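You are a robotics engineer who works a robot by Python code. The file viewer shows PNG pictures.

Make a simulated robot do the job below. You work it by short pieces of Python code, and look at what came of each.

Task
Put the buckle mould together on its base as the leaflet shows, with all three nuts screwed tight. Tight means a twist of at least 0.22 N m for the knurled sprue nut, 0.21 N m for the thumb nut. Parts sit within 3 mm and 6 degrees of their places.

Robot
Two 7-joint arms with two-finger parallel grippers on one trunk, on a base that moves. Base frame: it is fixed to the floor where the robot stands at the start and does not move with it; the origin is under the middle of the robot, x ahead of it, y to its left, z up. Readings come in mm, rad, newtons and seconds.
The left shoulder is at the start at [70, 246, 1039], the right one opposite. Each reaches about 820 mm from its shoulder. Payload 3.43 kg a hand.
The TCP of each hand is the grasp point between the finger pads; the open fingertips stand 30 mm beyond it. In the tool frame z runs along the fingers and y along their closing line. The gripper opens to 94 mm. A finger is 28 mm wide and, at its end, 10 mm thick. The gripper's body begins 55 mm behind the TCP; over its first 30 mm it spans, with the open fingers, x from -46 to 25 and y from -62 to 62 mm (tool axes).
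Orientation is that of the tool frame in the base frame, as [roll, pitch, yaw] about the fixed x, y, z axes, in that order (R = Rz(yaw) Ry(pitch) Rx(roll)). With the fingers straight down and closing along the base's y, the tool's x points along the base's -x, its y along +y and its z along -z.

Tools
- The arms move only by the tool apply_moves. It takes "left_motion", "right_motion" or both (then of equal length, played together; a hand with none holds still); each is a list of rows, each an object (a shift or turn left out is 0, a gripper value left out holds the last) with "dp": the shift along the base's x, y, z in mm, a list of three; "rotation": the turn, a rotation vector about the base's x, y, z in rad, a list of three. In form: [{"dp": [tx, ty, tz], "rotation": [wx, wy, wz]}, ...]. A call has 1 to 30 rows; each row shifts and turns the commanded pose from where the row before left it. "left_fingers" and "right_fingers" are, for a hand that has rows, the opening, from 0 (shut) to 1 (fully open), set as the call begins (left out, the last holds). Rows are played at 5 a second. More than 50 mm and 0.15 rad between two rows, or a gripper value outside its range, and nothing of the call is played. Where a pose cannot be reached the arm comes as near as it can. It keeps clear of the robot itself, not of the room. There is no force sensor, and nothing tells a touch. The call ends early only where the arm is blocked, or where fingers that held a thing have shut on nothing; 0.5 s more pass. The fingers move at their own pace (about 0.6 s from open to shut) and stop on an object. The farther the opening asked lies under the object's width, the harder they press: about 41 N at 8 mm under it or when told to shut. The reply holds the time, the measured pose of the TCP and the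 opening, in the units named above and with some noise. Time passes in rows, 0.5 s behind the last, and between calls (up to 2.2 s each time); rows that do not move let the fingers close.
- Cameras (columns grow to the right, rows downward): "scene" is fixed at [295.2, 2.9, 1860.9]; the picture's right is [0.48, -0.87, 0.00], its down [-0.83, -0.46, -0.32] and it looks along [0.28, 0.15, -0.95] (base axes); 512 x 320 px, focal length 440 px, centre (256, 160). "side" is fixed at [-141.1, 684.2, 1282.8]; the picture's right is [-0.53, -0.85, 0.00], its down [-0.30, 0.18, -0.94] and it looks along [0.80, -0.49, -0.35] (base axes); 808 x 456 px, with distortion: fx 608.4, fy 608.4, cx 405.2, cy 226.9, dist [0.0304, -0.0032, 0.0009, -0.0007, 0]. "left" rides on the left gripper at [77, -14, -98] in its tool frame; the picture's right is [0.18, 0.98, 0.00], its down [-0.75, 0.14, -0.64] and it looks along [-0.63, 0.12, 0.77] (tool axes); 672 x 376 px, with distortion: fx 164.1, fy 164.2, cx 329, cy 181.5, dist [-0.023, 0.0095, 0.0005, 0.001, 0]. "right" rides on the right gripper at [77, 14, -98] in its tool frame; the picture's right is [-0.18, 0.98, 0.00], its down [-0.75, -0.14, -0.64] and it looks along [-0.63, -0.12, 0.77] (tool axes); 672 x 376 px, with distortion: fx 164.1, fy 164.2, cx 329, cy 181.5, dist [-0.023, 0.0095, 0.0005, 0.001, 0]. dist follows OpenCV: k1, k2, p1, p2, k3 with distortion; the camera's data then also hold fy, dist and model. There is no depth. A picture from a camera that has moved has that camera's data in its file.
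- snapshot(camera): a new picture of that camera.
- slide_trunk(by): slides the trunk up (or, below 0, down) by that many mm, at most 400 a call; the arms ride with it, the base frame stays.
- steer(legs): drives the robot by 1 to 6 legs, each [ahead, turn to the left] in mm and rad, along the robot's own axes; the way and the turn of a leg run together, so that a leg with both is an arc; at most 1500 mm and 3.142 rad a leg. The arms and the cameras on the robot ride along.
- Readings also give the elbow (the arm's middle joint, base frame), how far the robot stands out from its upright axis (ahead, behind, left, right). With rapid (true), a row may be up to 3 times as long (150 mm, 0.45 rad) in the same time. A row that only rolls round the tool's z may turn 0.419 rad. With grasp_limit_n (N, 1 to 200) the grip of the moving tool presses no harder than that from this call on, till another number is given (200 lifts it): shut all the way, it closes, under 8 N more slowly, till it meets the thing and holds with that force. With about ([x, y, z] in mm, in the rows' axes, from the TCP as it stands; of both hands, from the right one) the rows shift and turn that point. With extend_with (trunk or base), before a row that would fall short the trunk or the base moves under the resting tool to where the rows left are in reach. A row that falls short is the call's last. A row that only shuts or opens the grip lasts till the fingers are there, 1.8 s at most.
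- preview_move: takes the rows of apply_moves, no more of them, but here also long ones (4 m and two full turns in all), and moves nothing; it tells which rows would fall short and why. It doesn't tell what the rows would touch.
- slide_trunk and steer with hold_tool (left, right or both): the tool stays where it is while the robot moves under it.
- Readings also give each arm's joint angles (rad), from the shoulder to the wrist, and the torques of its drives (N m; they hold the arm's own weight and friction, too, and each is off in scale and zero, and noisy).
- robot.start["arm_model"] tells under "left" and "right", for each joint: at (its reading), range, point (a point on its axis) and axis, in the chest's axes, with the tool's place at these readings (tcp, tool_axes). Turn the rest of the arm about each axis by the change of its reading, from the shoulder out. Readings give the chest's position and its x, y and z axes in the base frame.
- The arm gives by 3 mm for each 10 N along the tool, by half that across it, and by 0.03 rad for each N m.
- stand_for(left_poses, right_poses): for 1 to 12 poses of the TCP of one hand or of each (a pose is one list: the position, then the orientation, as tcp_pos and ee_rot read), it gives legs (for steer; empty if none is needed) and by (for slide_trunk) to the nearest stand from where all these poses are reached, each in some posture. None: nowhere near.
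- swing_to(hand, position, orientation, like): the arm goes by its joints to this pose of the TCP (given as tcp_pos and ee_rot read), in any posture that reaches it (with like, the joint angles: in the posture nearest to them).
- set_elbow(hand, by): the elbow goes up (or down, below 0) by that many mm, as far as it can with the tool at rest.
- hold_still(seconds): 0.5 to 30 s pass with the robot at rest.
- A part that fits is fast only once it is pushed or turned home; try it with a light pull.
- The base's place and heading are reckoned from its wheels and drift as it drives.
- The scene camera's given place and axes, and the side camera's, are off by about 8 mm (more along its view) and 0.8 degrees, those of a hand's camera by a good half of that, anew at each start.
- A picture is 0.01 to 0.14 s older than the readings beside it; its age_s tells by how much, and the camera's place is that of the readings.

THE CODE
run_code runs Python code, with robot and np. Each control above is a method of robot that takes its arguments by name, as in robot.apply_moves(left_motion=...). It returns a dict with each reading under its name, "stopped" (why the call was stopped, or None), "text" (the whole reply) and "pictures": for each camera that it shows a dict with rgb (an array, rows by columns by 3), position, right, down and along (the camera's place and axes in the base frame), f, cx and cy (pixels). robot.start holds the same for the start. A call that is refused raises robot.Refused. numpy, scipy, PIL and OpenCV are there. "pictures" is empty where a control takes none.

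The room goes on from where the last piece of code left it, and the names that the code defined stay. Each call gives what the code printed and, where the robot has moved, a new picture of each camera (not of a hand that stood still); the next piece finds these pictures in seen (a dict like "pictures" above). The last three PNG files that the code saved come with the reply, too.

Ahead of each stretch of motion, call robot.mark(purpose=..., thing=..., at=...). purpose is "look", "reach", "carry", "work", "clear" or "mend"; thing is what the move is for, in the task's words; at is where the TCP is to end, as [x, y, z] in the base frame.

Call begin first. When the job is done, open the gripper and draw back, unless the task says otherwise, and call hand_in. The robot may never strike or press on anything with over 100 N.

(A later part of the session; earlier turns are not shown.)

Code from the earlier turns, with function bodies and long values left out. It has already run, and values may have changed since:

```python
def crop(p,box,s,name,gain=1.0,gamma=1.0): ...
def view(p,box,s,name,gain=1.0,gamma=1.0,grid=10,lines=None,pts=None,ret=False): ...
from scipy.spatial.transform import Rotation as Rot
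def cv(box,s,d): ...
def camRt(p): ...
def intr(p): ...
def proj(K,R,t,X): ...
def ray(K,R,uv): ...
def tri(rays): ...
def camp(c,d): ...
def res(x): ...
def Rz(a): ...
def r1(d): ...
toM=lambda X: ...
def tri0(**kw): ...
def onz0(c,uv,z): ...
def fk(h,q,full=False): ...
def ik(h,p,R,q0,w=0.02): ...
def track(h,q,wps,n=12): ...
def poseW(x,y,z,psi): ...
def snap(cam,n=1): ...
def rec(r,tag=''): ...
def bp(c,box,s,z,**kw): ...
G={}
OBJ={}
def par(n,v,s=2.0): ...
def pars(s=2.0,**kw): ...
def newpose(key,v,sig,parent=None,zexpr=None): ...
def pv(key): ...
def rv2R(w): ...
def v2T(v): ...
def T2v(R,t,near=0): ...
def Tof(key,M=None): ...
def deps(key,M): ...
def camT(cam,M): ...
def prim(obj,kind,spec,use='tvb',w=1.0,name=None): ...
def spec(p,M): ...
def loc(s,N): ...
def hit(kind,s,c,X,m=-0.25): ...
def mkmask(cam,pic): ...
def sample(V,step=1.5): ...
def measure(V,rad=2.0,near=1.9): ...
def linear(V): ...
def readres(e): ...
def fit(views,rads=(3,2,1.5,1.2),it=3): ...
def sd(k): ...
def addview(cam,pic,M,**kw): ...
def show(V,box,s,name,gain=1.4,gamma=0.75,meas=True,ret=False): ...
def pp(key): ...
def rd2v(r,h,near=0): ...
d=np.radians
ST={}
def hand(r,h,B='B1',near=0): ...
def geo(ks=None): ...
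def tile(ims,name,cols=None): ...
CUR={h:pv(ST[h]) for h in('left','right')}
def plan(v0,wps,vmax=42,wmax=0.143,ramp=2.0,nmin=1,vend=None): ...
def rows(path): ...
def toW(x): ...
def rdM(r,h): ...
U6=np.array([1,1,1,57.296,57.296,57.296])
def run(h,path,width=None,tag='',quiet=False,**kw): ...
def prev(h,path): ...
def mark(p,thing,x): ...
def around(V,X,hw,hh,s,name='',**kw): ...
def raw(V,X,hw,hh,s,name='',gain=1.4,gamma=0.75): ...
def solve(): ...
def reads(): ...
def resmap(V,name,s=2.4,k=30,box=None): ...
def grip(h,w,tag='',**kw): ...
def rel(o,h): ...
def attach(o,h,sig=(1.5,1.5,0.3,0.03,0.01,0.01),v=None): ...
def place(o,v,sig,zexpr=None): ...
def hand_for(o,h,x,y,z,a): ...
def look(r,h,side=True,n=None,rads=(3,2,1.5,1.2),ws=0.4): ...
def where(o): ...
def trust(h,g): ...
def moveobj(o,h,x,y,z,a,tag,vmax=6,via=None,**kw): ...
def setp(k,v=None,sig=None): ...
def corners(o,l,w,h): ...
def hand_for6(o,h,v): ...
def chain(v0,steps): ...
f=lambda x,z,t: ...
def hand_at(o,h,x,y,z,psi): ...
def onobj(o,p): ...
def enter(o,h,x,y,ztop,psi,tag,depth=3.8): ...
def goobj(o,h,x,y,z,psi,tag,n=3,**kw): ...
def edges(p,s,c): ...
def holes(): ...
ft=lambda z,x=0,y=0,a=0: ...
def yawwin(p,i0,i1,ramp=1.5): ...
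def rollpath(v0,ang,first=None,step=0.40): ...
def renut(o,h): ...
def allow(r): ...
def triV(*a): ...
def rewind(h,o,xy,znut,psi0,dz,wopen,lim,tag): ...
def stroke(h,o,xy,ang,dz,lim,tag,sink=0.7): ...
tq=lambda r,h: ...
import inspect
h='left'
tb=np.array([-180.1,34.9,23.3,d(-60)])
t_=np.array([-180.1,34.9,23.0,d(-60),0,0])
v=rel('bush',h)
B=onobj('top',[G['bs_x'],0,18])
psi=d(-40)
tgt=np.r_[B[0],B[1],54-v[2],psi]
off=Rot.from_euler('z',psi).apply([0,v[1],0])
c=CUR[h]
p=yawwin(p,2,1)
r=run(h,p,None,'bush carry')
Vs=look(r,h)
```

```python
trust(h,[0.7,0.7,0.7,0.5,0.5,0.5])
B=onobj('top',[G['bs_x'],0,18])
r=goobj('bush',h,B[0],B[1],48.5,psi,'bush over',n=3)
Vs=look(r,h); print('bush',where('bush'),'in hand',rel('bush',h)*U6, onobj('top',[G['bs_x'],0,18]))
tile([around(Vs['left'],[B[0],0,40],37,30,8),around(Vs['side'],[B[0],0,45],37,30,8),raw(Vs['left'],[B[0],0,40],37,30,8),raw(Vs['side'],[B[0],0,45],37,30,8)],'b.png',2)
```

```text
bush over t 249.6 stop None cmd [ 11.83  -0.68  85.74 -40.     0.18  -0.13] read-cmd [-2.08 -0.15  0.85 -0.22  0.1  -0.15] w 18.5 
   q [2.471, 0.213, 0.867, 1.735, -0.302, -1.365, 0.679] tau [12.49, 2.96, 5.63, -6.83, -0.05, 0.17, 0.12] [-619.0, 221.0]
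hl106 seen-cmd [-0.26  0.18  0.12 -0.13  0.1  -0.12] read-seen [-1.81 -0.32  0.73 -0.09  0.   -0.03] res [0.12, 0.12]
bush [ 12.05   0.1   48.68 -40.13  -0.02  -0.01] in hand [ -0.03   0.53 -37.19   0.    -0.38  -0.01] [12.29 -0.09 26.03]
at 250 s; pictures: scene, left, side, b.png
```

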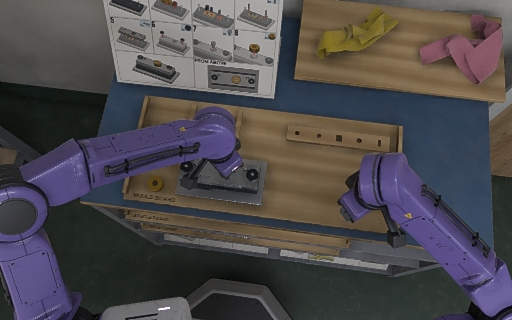

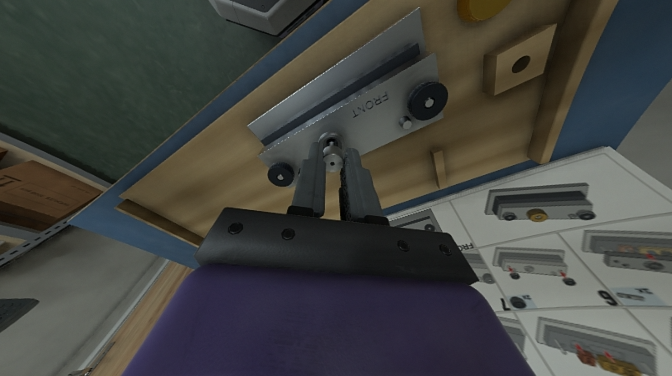

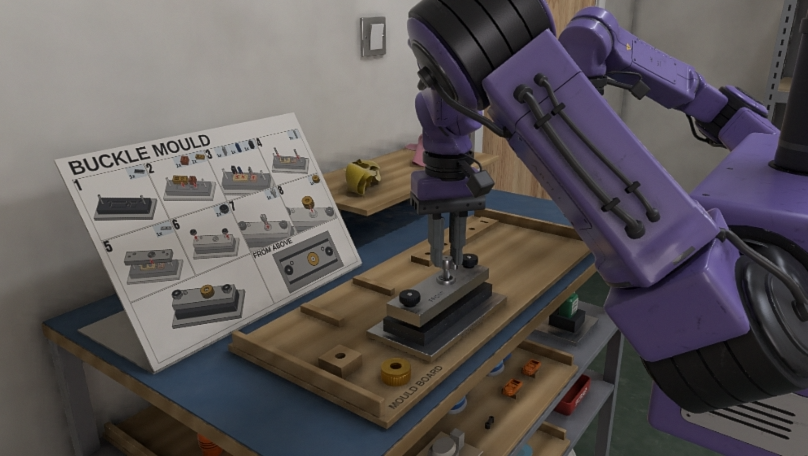

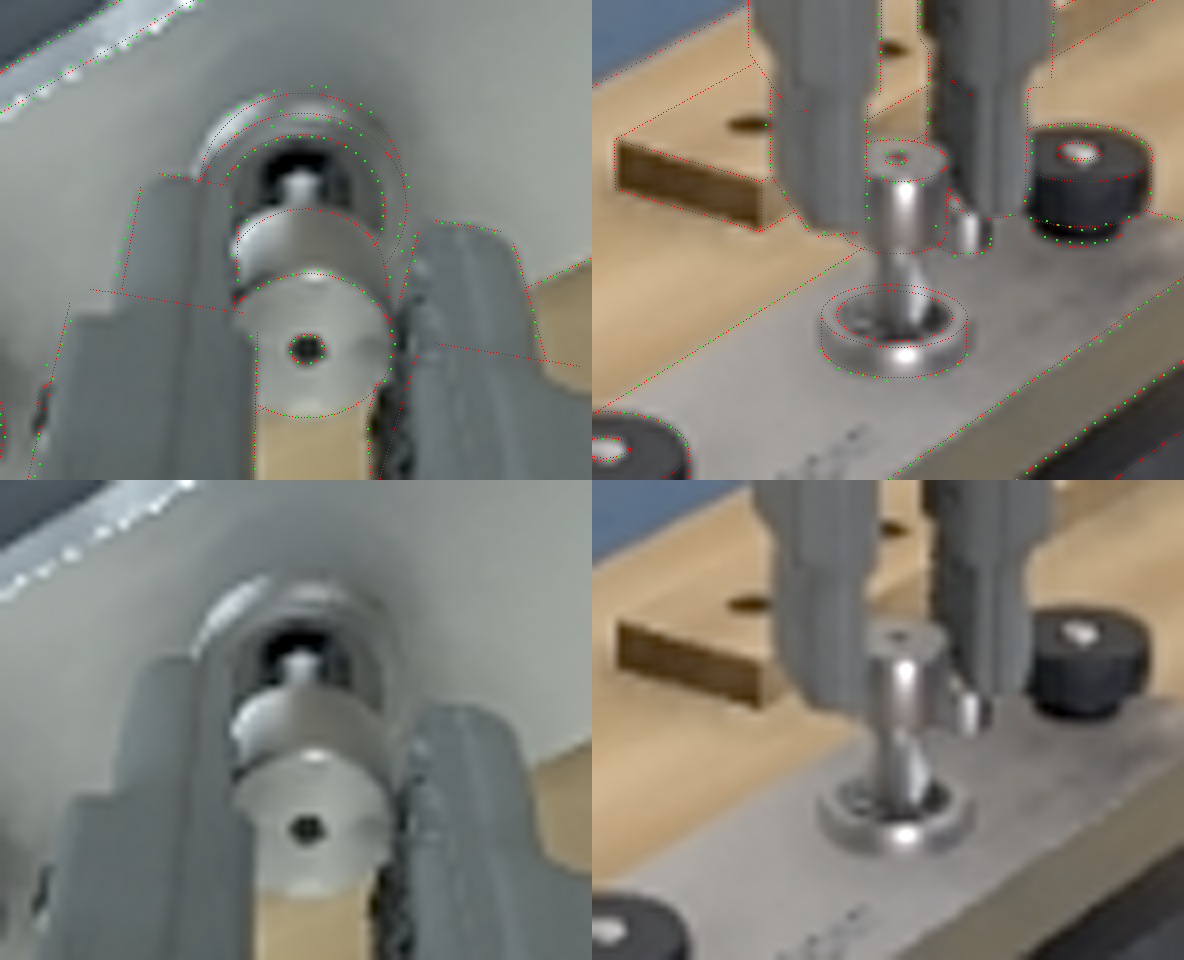

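```python
trust(h,[0.5,0.5,0.5,0.3,0.3,0.3])
r=goobj('bush',h,B[0],B[1],39.5,psi,'bush enter',n=4)
v=pv(ST['bush']); attach('bush',h,(0.15,0.6,0.8,0,0.03,0.004),v)
Vs=look(r,h); print('bush',where('bush'),'in hand',rel('bush',h)*U6, onobj('top',[G['bs_x'],0,18]))
tile([around(Vs['left'],[B[0],0,40],37,30,8),around(Vs['side'],[B[0],0,45],37,30,8),raw(Vs['left'],[B[0],0,40],37,30,8),raw(Vs['side'],[B[0],0,45],37,30,8)],'b.png',2)
```

```text
bush enter t 250.9 stop None cmd [ 11.82  -0.7   76.69 -40.     0.3   -0.24] read-cmd [-0.61  0.28 -1.6  -0.1  -0.04 -0.17] w 18.5 
   q [2.456, 0.209, 0.857, 1.745, -0.323, -1.333, 0.67] tau [12.06, 3.63, 4.64, -6.94, -0.45, -0.26, 0.12] [-619.0, 221.0]
hl107 seen-cmd [-0.45  0.69 -1.35 -0.14 -0.14 -0.19] read-seen [-0.16 -0.4  -0.25  0.03  0.1   0.02] res [0.11, 0.1]
bush [ 11.86   0.36  38.38 -40.14  -0.4    0.05] in hand [ -0.02   0.35 -36.97   0.    -0.73   0.01] [12.28 -0.09 26.04]
at 251 s; pictures: scene, left, side, b.png
```

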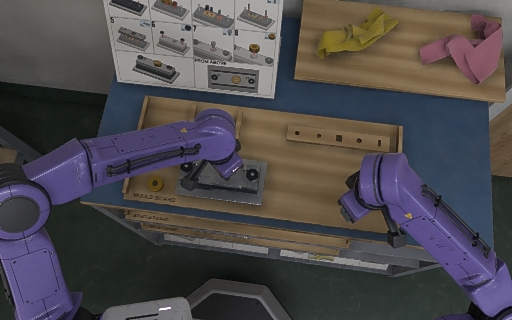

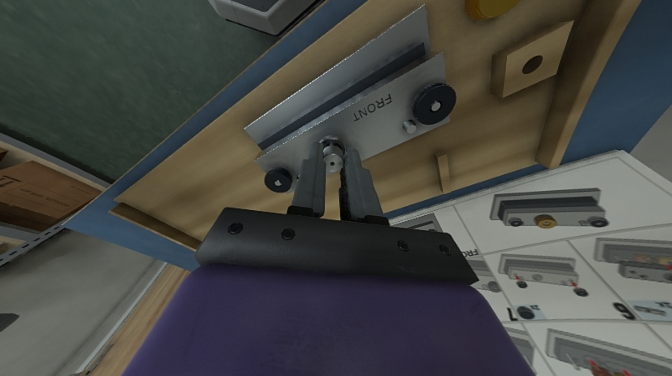

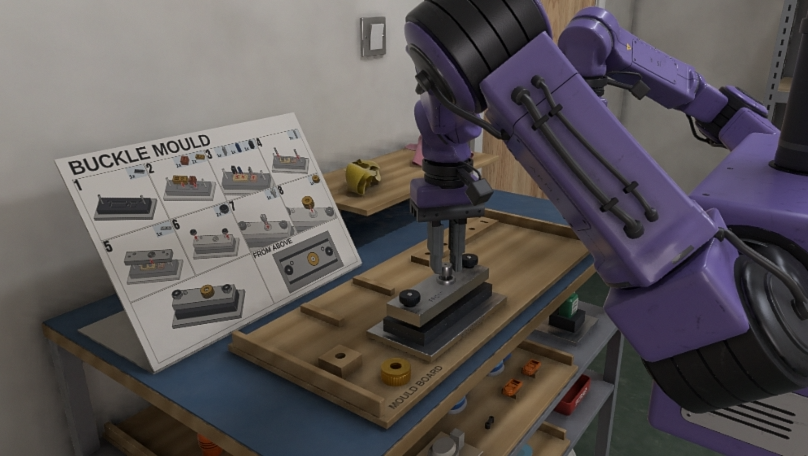

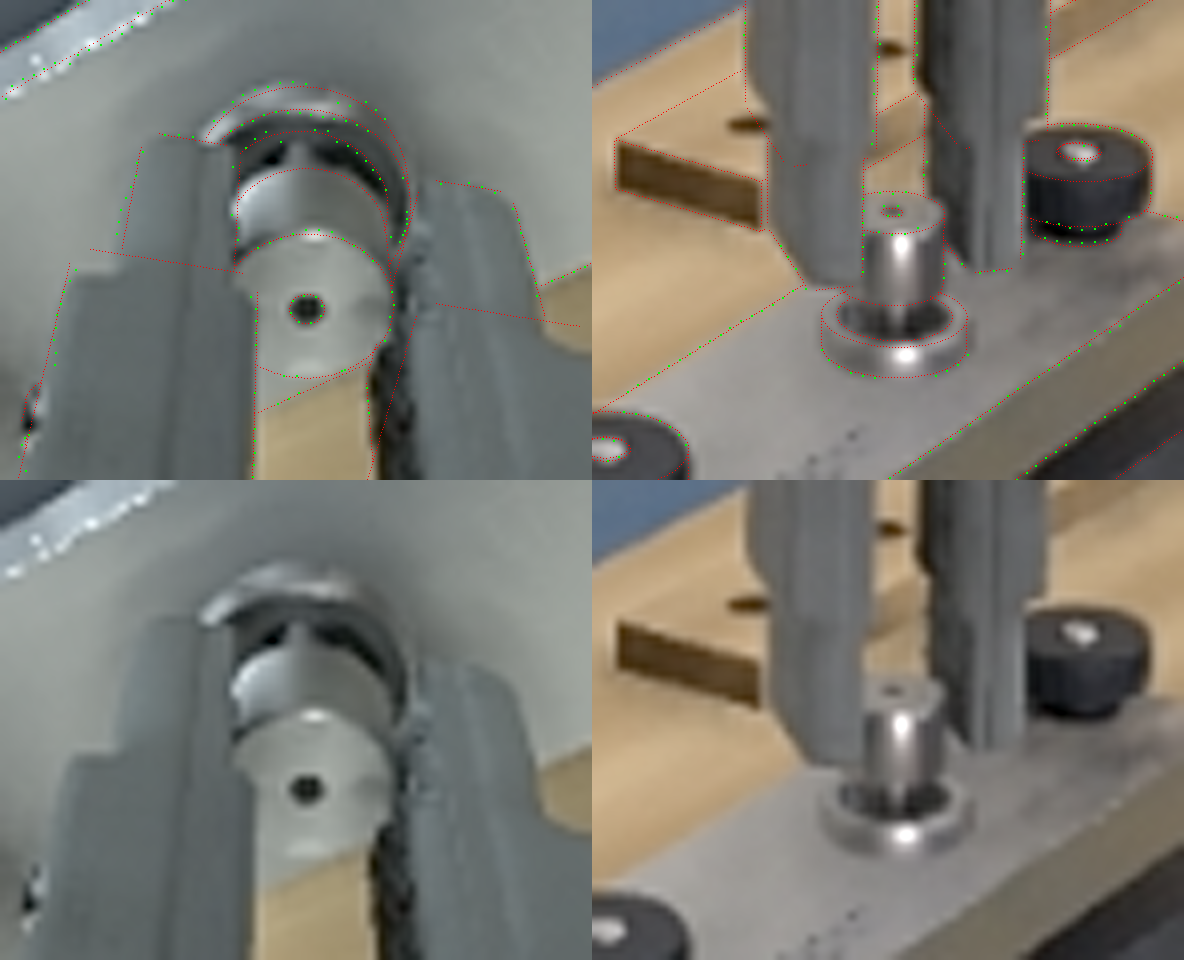

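```python
trust(h,[0.5,0.5,0.6,0.3,0.3,0.3])
t_=hand_at('bush',h,B[0],B[1],24.8,psi); t_[4:]=CUR[h][4:]*0.5+t_[4:]*0.5; print(t_*U6)
r=run(h,chain(CUR[h],[(t_+[0,0,3,0,0,0],3),(t_,2)]),None,'bush seat')
v=pv(ST['bush']); attach('bush',h,(0.15,0.6,0.8,0,0.02,0.004),v)
Vs=look(r,h); print('bush',where('bush'),'in hand',rel('bush',h)*U6, onobj('top',[G['bs_x'],0,18]))
tile([around(Vs['left'],[B[0],0,35],37,30,8),around(Vs['side'],[B[0],0,40],37,30,8),raw(Vs['left'],[B[0],0,35],37,30,8),raw(Vs['side'],[B[0],0,40],37,30,8)],'b.png',2)
allow(r)
```

```text
[ 11.77  -0.72  61.76 -40.     0.4   -0.39]
bush seat t 252.2 stop None cmd [ 11.77  -0.72  61.76 -40.     0.4   -0.39] read-cmd [ 0.11  0.37  1.03 -0.1  -0.15 -0.02] w 18.5 
   q [2.438, 0.201, 0.845, 1.752, -0.347, -1.297, 0.663] tau [12.35, 2.33, 4.36, -7.0, -0.52, -0.29, 0.16] [-619.0, 221.0]
hl108 seen-cmd [-0.24  0.85  0.73 -0.18 -0.26 -0.01] read-seen [ 0.35 -0.48  0.29  0.07  0.11 -0.01] res [0.11, 0.12]
bush [ 11.98   0.43  25.39 -40.18  -0.76   0.4 ] in hand [  0.02   0.28 -37.1    0.    -1.2    0.02] [12.27 -0.09 26.04]
["left joints allow a turn about the tool's z of: [4.887, -2.618]"]
at 252 s; pictures: scene, left, side, b.png
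```

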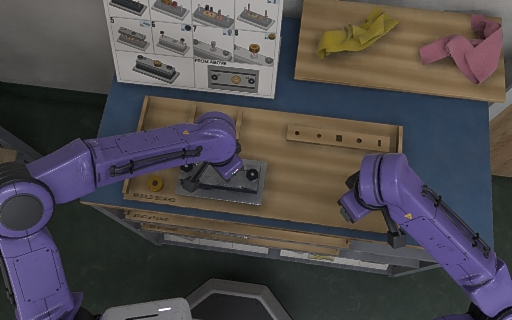

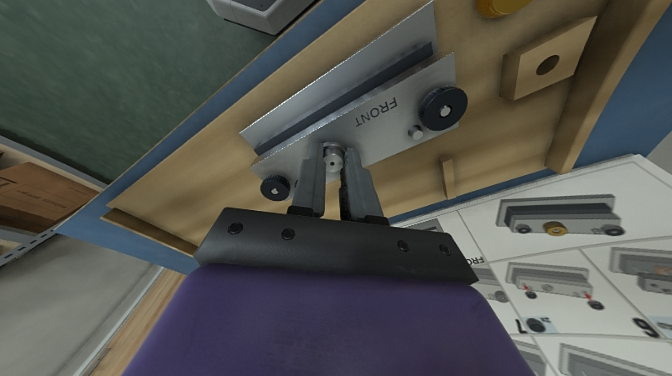

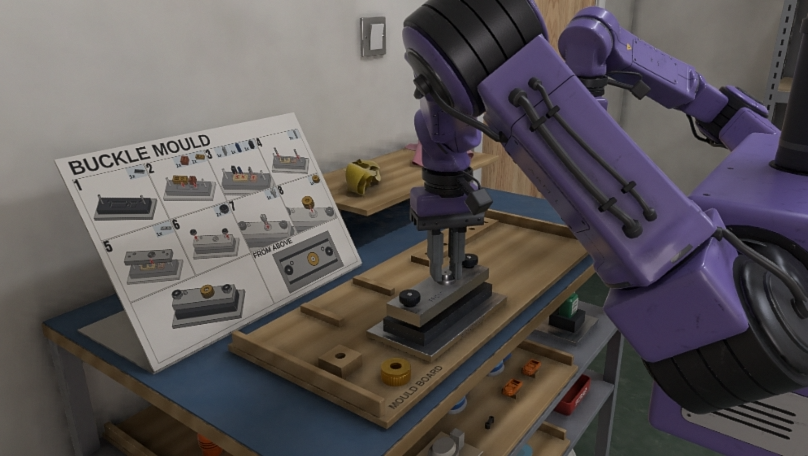

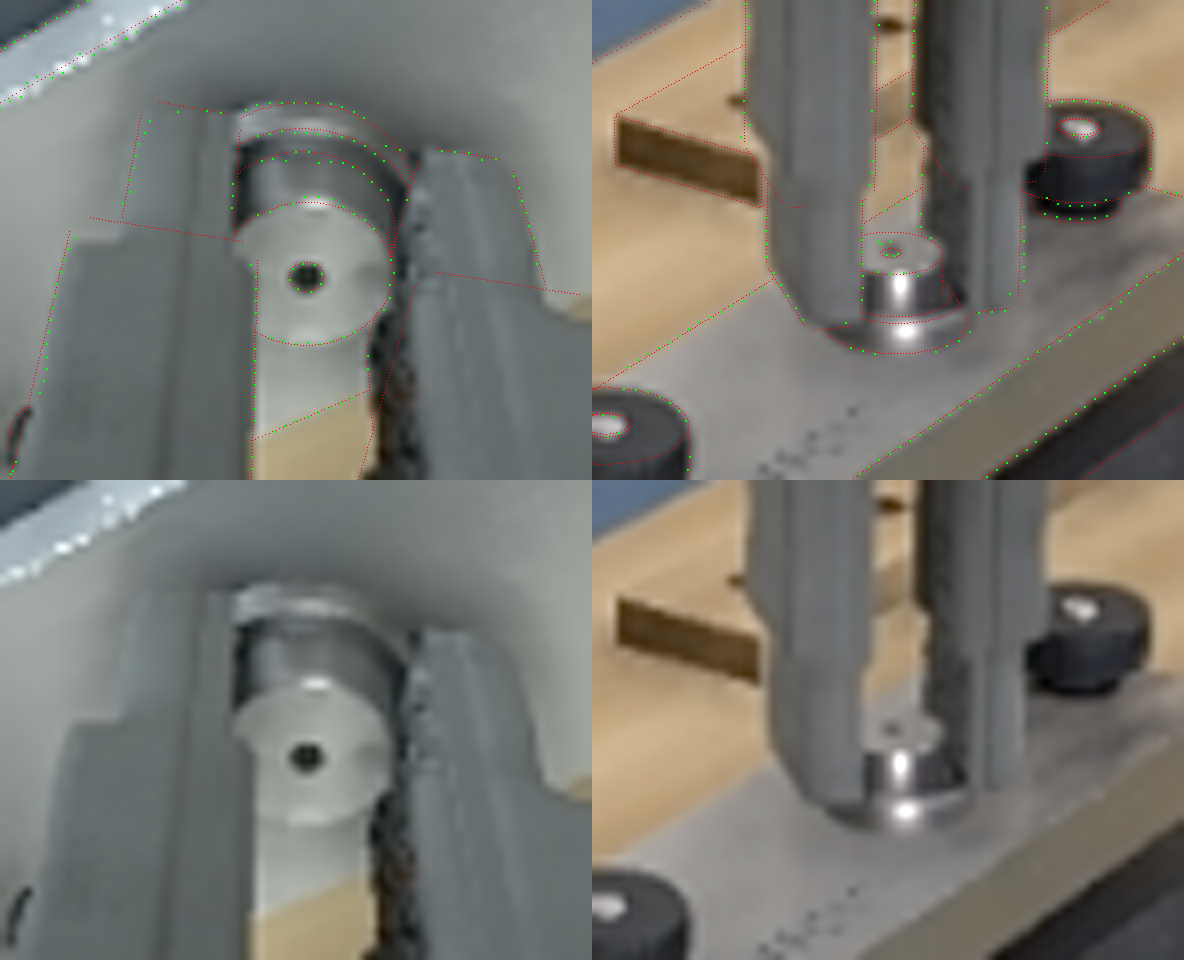

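```python
mark('clear','sprue bush',[12,0,100])
r=grip(h,30,'bush open')
place('bush',[12.2,0,25.7,0,0,0],[0.5,0.5,1.5,0,0.004,0.004])
Vs=look(r,h); print('bush',where('bush'))
tile([around(Vs['left'],[B[0],0,35],37,30,8),around(Vs['side'],[B[0],0,40],37,30,8),raw(Vs['left'],[B[0],0,35],37,30,8),raw(Vs['side'],[B[0],0,40],37,30,8)],'b.png',2)
trust(h,[0.5,0.5,0.5,0.3,0.5,0.5])
c=CUR[h]; tn=np.array([-156.25,-36.3,-32.1+36,d(30)])
p=plan(c,[[c[0],c[1],110],[-70,-18,122],[tn[0],tn[1],110],[tn[0],tn[1],55],tn],vmax=32)
p=yawwin(p,0.5,0.5)
print(p[:,:4]*U6[:4]); prev(h,p)
```

```text
bush open t 253.0 stop None cmd [ 11.77  -0.72  61.76 -40.     0.4   -0.39] read-cmd [ 0.08  1.13 -0.27 -0.1   0.3   0.06] w 29.8 
   q [2.442, 0.201, 0.841, 1.759, -0.358, -1.286, 0.665] tau [12.88, 2.54, 5.38, -6.67, -0.17, -0.05, 0.23] [-619.0, 221.0]
hl109 seen-cmd [-0.95  1.31 -0.14 -0.16  0.2   0.02] read-seen [ 1.01 -0.18 -0.13  0.06  0.1   0.04] res [0.11, 0.1]
bush [12.05  0.34 25.64  0.   -0.04  0.  ]
[[  11.3    -0.07   61.69  -40.05]
 [  10.97   -0.14   68.92  -39.44]
 [   4.97   -1.46   89.58  -34.52]
 [ -15.94   -6.06  108.36  -27.15]
 [ -43.23  -12.03  115.54  -19.77]
 [ -71.48  -18.18  117.14  -12.4 ]
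 [ -99.74  -24.27  115.71   -5.02]
 [-127.1   -30.11  108.64    2.35]
 [-147.76  -34.5    89.68    9.72]
 [-154.73  -35.98   61.78   17.1 ]
 [-156.12  -36.27   32.86   24.47]
 [-156.25  -36.3    11.14   29.39]
 [-156.25  -36.3     3.9    30.  ]]
every row is in reach
at 253 s; pictures: scene, left, side, b.png
```

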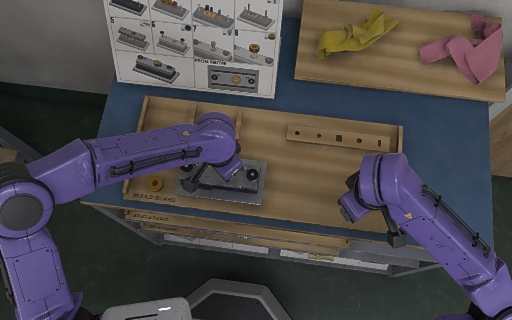

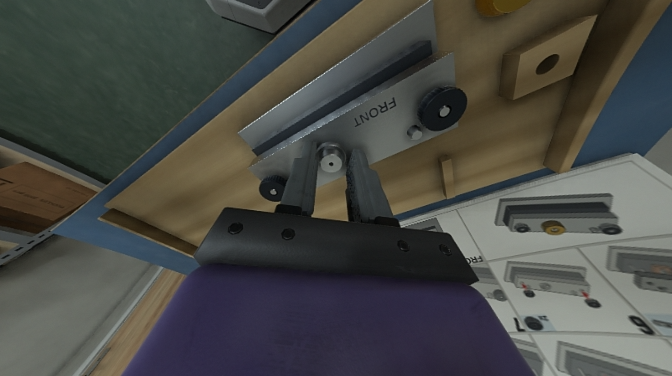

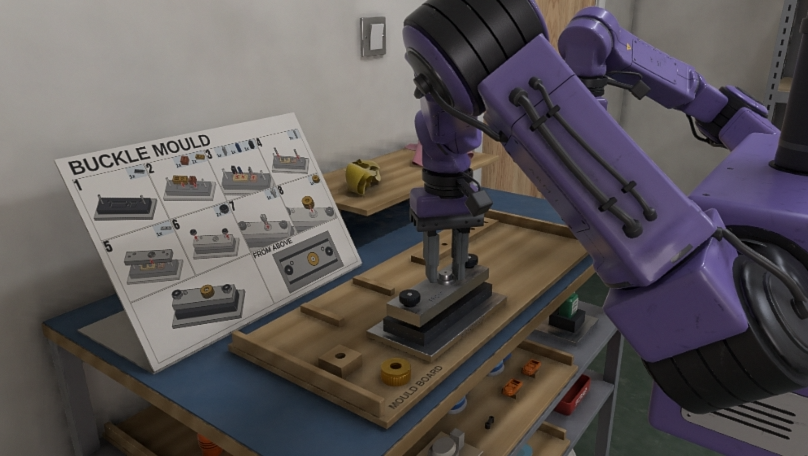

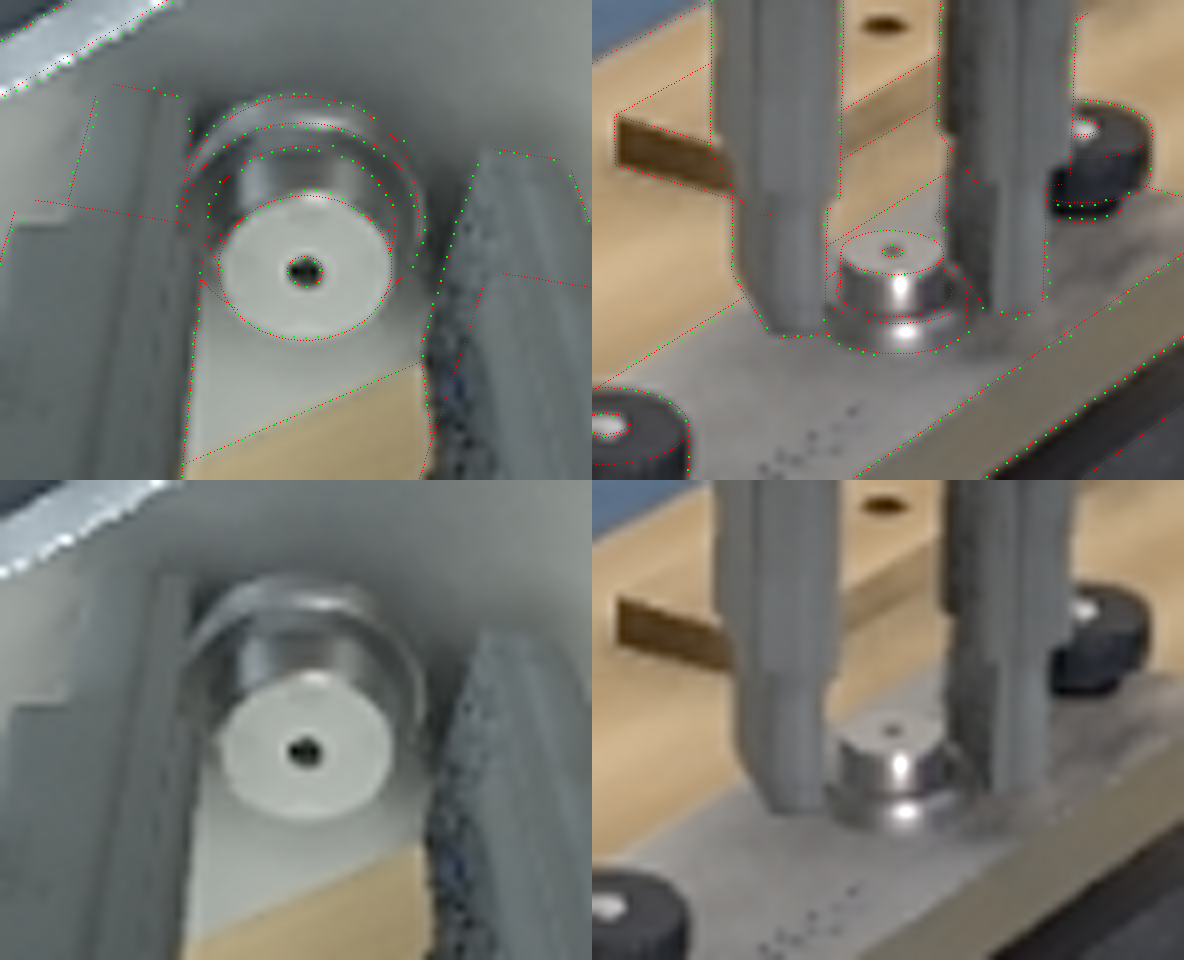

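```python
mark('reach','knurled sprue nut',tn[:3])
r=run(h,p,55,'snut reach')
Vs=look(r,h); print('snut',where('snut')[:3],'in hand',rel('snut',h)[:3],'bush',where('bush')[:3]); allow(r)
tile([around(Vs['left'],[tn[0],tn[1],-20],50,40,6),around(Vs['side'],[tn[0],tn[1],-20],50,40,6),around(Vs['side'],[B[0],0,35],37,30,8),raw(Vs['side'],[B[0],0,35],37,30,8)],'b.png',2)
```

```text
snut reach t 256.0 stop None cmd [-156.25  -36.3     3.9    30.      0.      0.  ] read-cmd [-1.03  2.02  0.99 -0.14 -0.43  0.06] w 55.0 
   q [2.723, 0.351, 0.312, 2.142, -0.398, -0.922, 1.412] tau [10.16, -2.36, 3.9, -5.61, -0.04, 0.17, 0.14] [-619.0, 221.0]
hl110 seen-cmd [-1.07  0.88  0.71 -0.1  -0.33  0.05] read-seen [ 0.05  1.12  0.27 -0.04 -0.1   0.01] res [0.2, 0.15]
snut [-156.21  -36.27  -32.1 ] in hand [  0.67  -1.13 -36.71] bush [12.05  0.34 25.64]
["left joints allow a turn about the tool's z of: [5.236, -2.443]"]
at 256 s; pictures: scene, left, side, b.png
```

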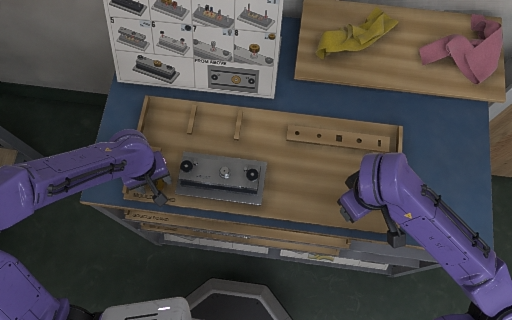

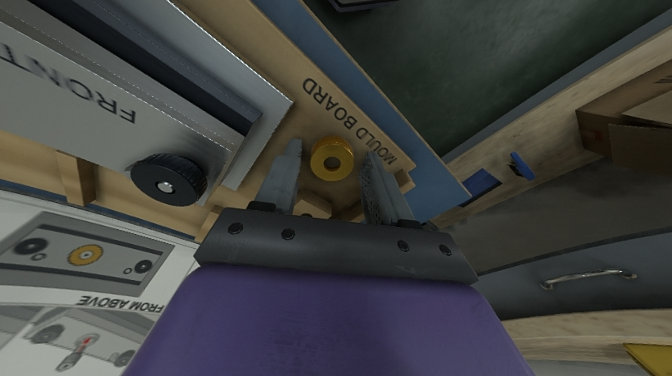

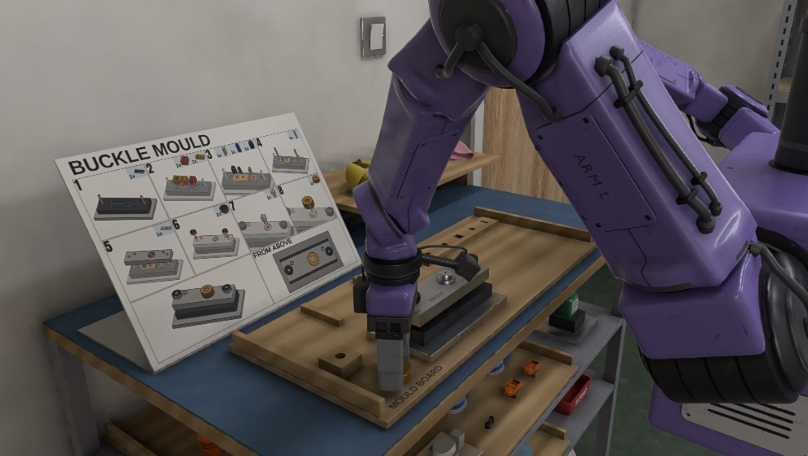

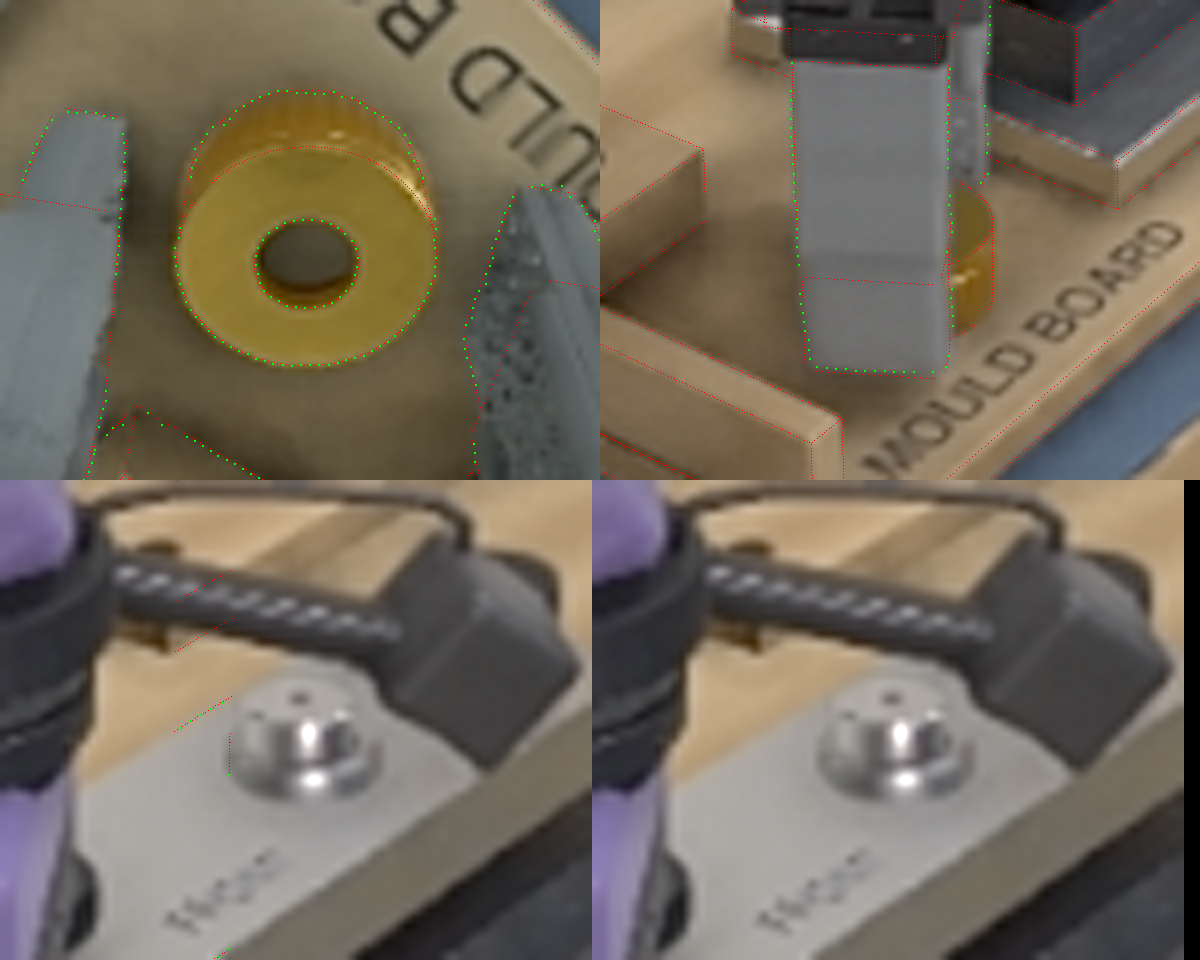

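```python
trust(h,[0.7,0.7,0.7,0.5,0.7,0.7])
t_=np.r_[-156.2,-36.27,3.7,d(30),0,0]
r=run(h,chain(CUR[h],[(t_,1)]),46,'snut centre')
r=grip(h,0,'snut grip',grasp_limit_n=30)
place('snut',[-156.2,-36.27,-32.1,0,0,0],[0.8,0.8,0.05,0,0.003,0.003])
Vs=look(r,h); print('snut',where('snut'),'in hand',rel('snut',h)*U6)
tile([around(Vs['left'],[tn[0],tn[1],-20],50,40,6),around(Vs['side'],[tn[0],tn[1],-20],50,40,6)],'b.png',2)
v=rel('snut',h); psi=d(95)
tgt=np.r_[B[0],B[1],46-v[2],psi]; off=Rot.from_euler('z',psi).apply([0,v[1],0]); tgt[:2]-=off[:2]
c=CUR[h]
p=plan(c,[[c[0],c[1],55],[c[0],c[1],112],[-70,-18,122],[tgt[0],tgt[1],118],tgt],vmax=34)
p=yawwin(p,1,0.5)
print(p[:,:4]*U6[:4]); prev(h,p)
```

```text
snut centre t 256.7 stop None cmd [-156.2   -36.27    3.7    30.      0.      0.  ] read-cmd [ 0.55  0.91  0.38 -0.08  0.15  0.32] w 45.8 
   q [2.726, 0.344, 0.312, 2.15, -0.407, -0.906, 1.417] tau [9.92, -2.07, 4.36, -6.19, 0.1, 0.08, 0.13] [-619.0, 221.0]
snut grip t 258.1 stop None cmd [-156.2   -36.27    3.7    30.      0.      0.  ] read-cmd [ 0.62  1.09  0.28 -0.08  0.05  0.26] w 36.0 
   q [2.726, 0.344, 0.312, 2.149, -0.405, -0.906, 1.415] tau [10.57, -1.58, 4.1, -5.74, 0.02, 0.12, 0.15] [-619.0, 221.0]
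hl111 seen-cmd [ 0.59  0.38  0.48 -0.13  0.22  0.14] read-seen [ 0.04  0.7  -0.2   0.05 -0.17  0.13] res [0.19, 0.18]
snut [-155.6   -35.79  -32.1     0.      0.01   -0.  ] in hand [  0.06  -0.08 -36.28 -29.87  -0.25  -0.02]
[[-156.2   -36.27    3.7    30.  ]
 [-156.2   -36.27   11.48   30.  ]
 [-156.04  -36.24   34.82   32.71]
 [-154.28  -35.86   65.88   40.16]
 [-145.08  -33.91   95.24   48.28]
 [-120.38  -28.67  112.43   56.41]
 [ -90.5   -22.3   118.02   64.53]
 [ -60.11  -15.77  119.39   72.66]
 [ -29.74   -9.2   118.11   80.78]
 [  -0.99   -2.97  108.81   88.91]
 [  11.48   -0.25   90.01   94.32]
 [  12.2    -0.1    82.28   95.  ]]
every row is in reach
at 258 s; pictures: scene, left, side, b.png
```

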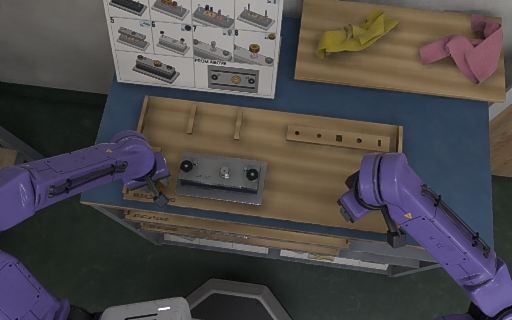

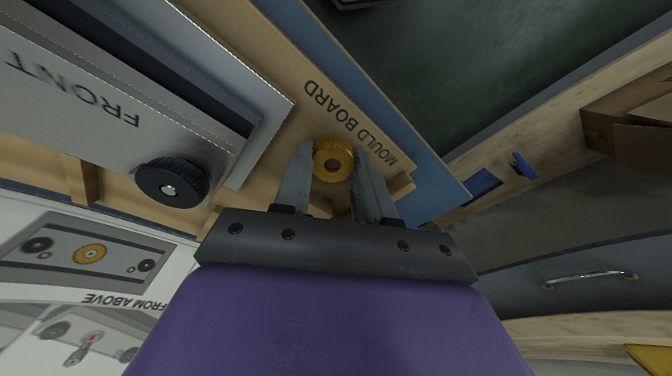

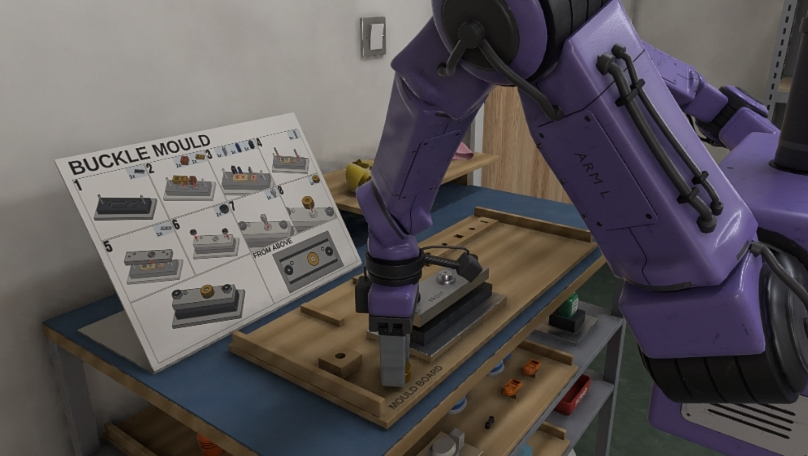

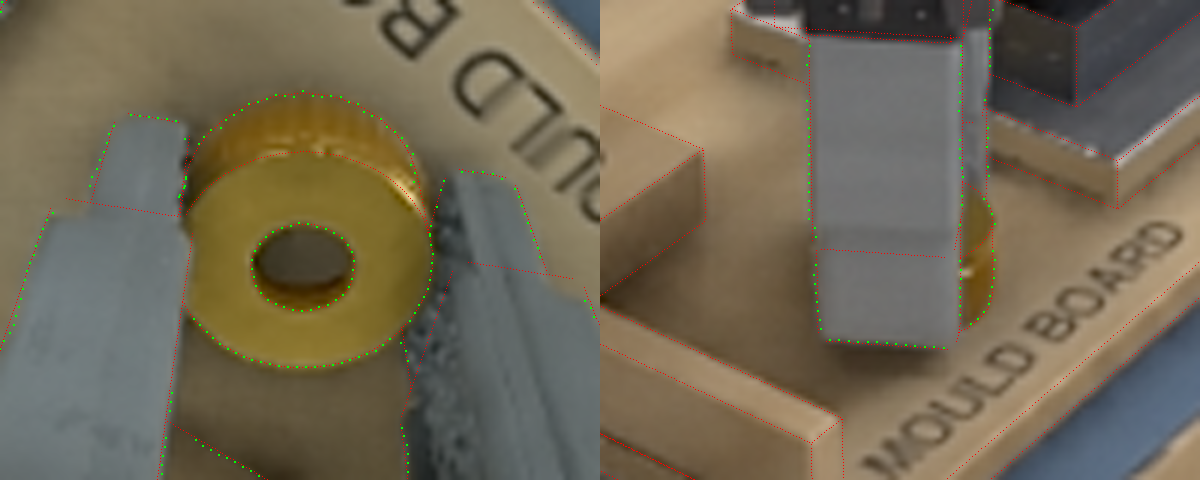

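```python
v=rel('snut',h); v[0]=0; v[3]=0; v[5]=0; v[4]=d(-0.2)
attach('snut',h,(0.15,0.5,0.3,0,0.01,0.004),v)
mark('carry','knurled sprue nut',[B[0],B[1],31-v[2]])
r=run(h,p,None,'snut carry')
Vs=look(r,h); print('snut',where('snut'),'in hand',rel('snut',h)*U6, onobj('top',[G['bs_x'],0,18]),where('bush')); allow(r)
tile([around(Vs['left'],[B[0],0,45],50,40,6),around(Vs['side'],[B[0],0,45],37,30,8),raw(Vs['left'],[B[0],0,45],50,40,6),raw(Vs['side'],[B[0],0,45],37,30,8)],'b.png',2)
```

```text
snut carry t 260.9 stop None cmd [12.2  -0.1  82.28 95.    0.    0.  ] read-cmd [-0.13 -0.57 -2.7   0.13 -0.1   0.11] w 36.0 
   q [2.766, -0.182, 0.492, 1.733, 0.29, -1.169, 2.513] tau [10.81, 5.71, 0.77, -8.34, 0.09, 0.01, 0.21] [-619.0, 221.0]
hl112 seen-cmd [-0.47 -0.78 -1.79  0.06 -0.    0.03] read-seen [ 0.34  0.21 -0.9   0.07 -0.1   0.07] res [0.13, 0.12]
snut [11.9  -0.83 44.25 95.06 -0.01 -0.4 ] in hand [  0.03  -0.19 -36.24   0.    -0.43   0.05] [12.3  -0.1  26.03] [12.06  0.35 25.62  0.   -0.04  0.  ]
["left joints allow a turn about the tool's z of: [6.283, -0.524]"]
at 261 s; pictures: scene, left, side, b.png
```

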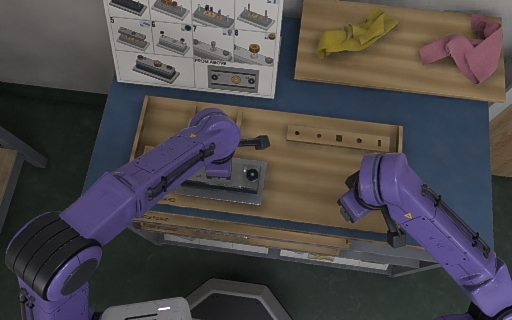

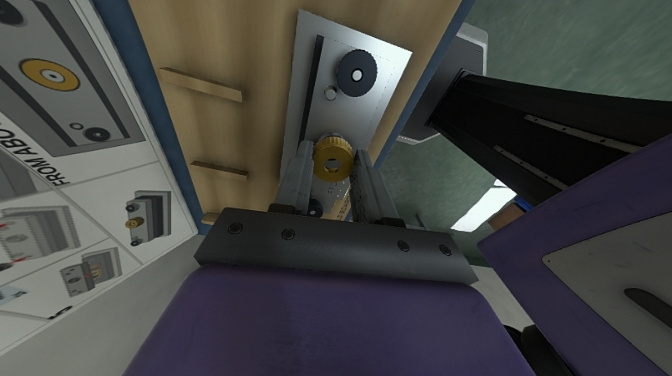

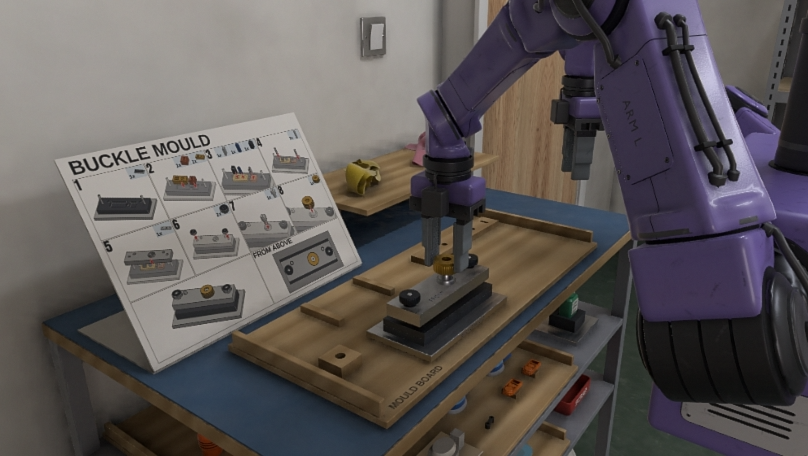

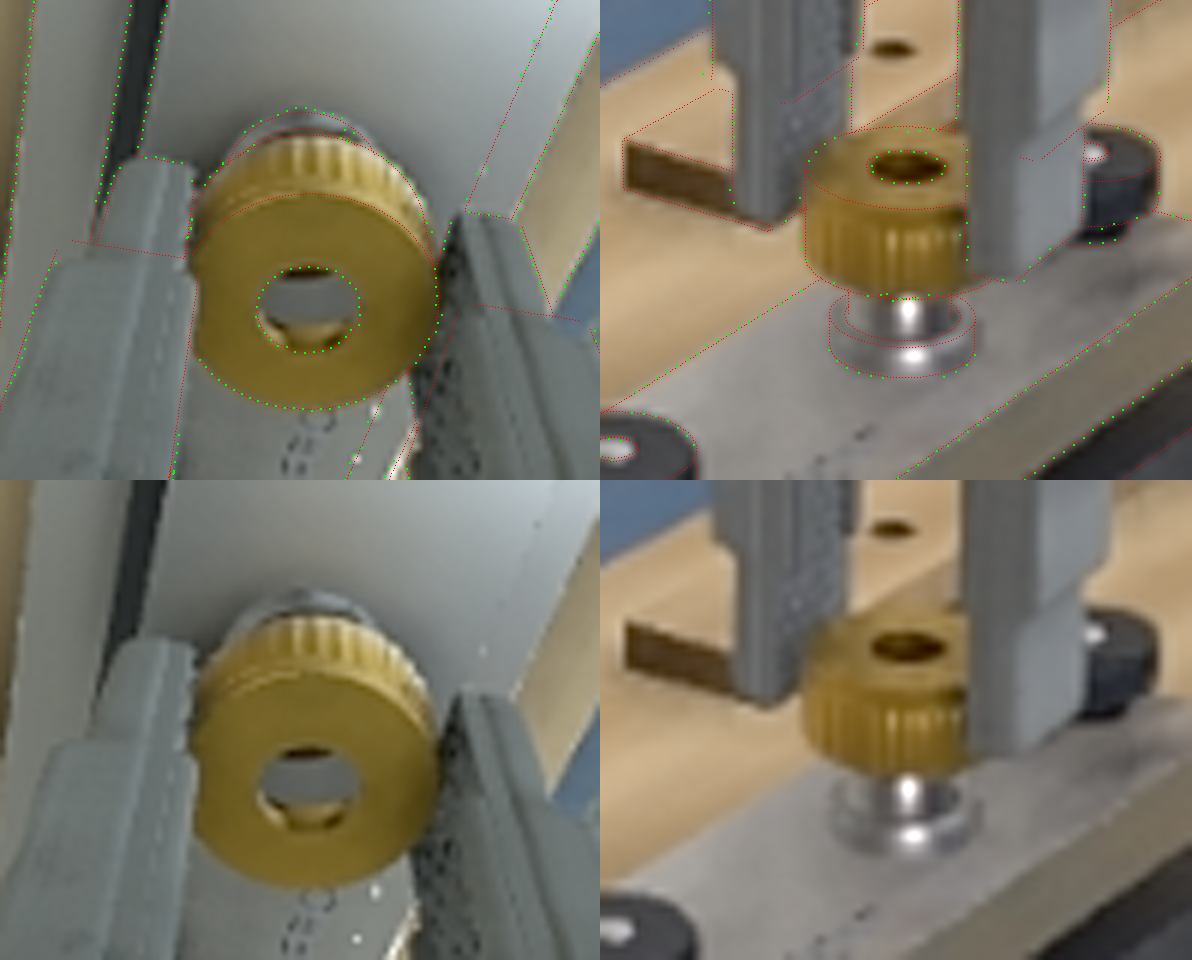

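```python
trust(h,[0.7,0.7,0.7,0.5,0.5,0.5])
B=onobj('top',[G['bs_x'],0,18])
t_=hand_at('snut',h,B[0],B[1],33.8,psi); t_[4:]*=0.6; t_[:2]=B[:2]-(v2T(t_)[0]@rel('snut',h)[:3])[:2]; print(t_*U6)
r=run(h,chain(CUR[h],[(t_,3)]),None,'snut over')
Vs=look(r,h); print('snut',where('snut'),'in hand',rel('snut',h)*U6, onobj('top',[G['bs_x'],0,18]))
tile([around(Vs['left'],[B[0],0,40],50,40,6),around(Vs['side'],[B[0],0,40],37,30,8),raw(Vs['left'],[B[0],0,40],50,40,6),raw(Vs['side'],[B[0],0,40],37,30,8)],'b.png',2)
```

```text
[12.27 -0.15 70.04 95.    0.01  0.26]
snut over t 262.2 stop None cmd [12.27 -0.15 70.04 95.    0.01  0.26] read-cmd [ 0.24 -0.47 -0.05  0.13 -0.11 -0.15] w 36.0 
   q [2.749, -0.195, 0.489, 1.737, 0.283, -1.14, 2.505] tau [10.97, 5.89, 0.82, -8.56, 0.01, 0.18, 0.16] [-619.0, 221.0]
hl113 seen-cmd [ 0.82  0.24 -0.49  0.13 -0.06 -0.16] read-seen [-0.57 -0.71  0.44  0.   -0.05  0.  ] res [0.14, 0.13]
snut [13.26  0.11 33.38 95.13 -0.07 -0.48] in hand [  0.03  -0.24 -36.17   0.    -0.58   0.07] [12.3  -0.1  26.02]
at 262 s; pictures: scene, left, side, b.png
```

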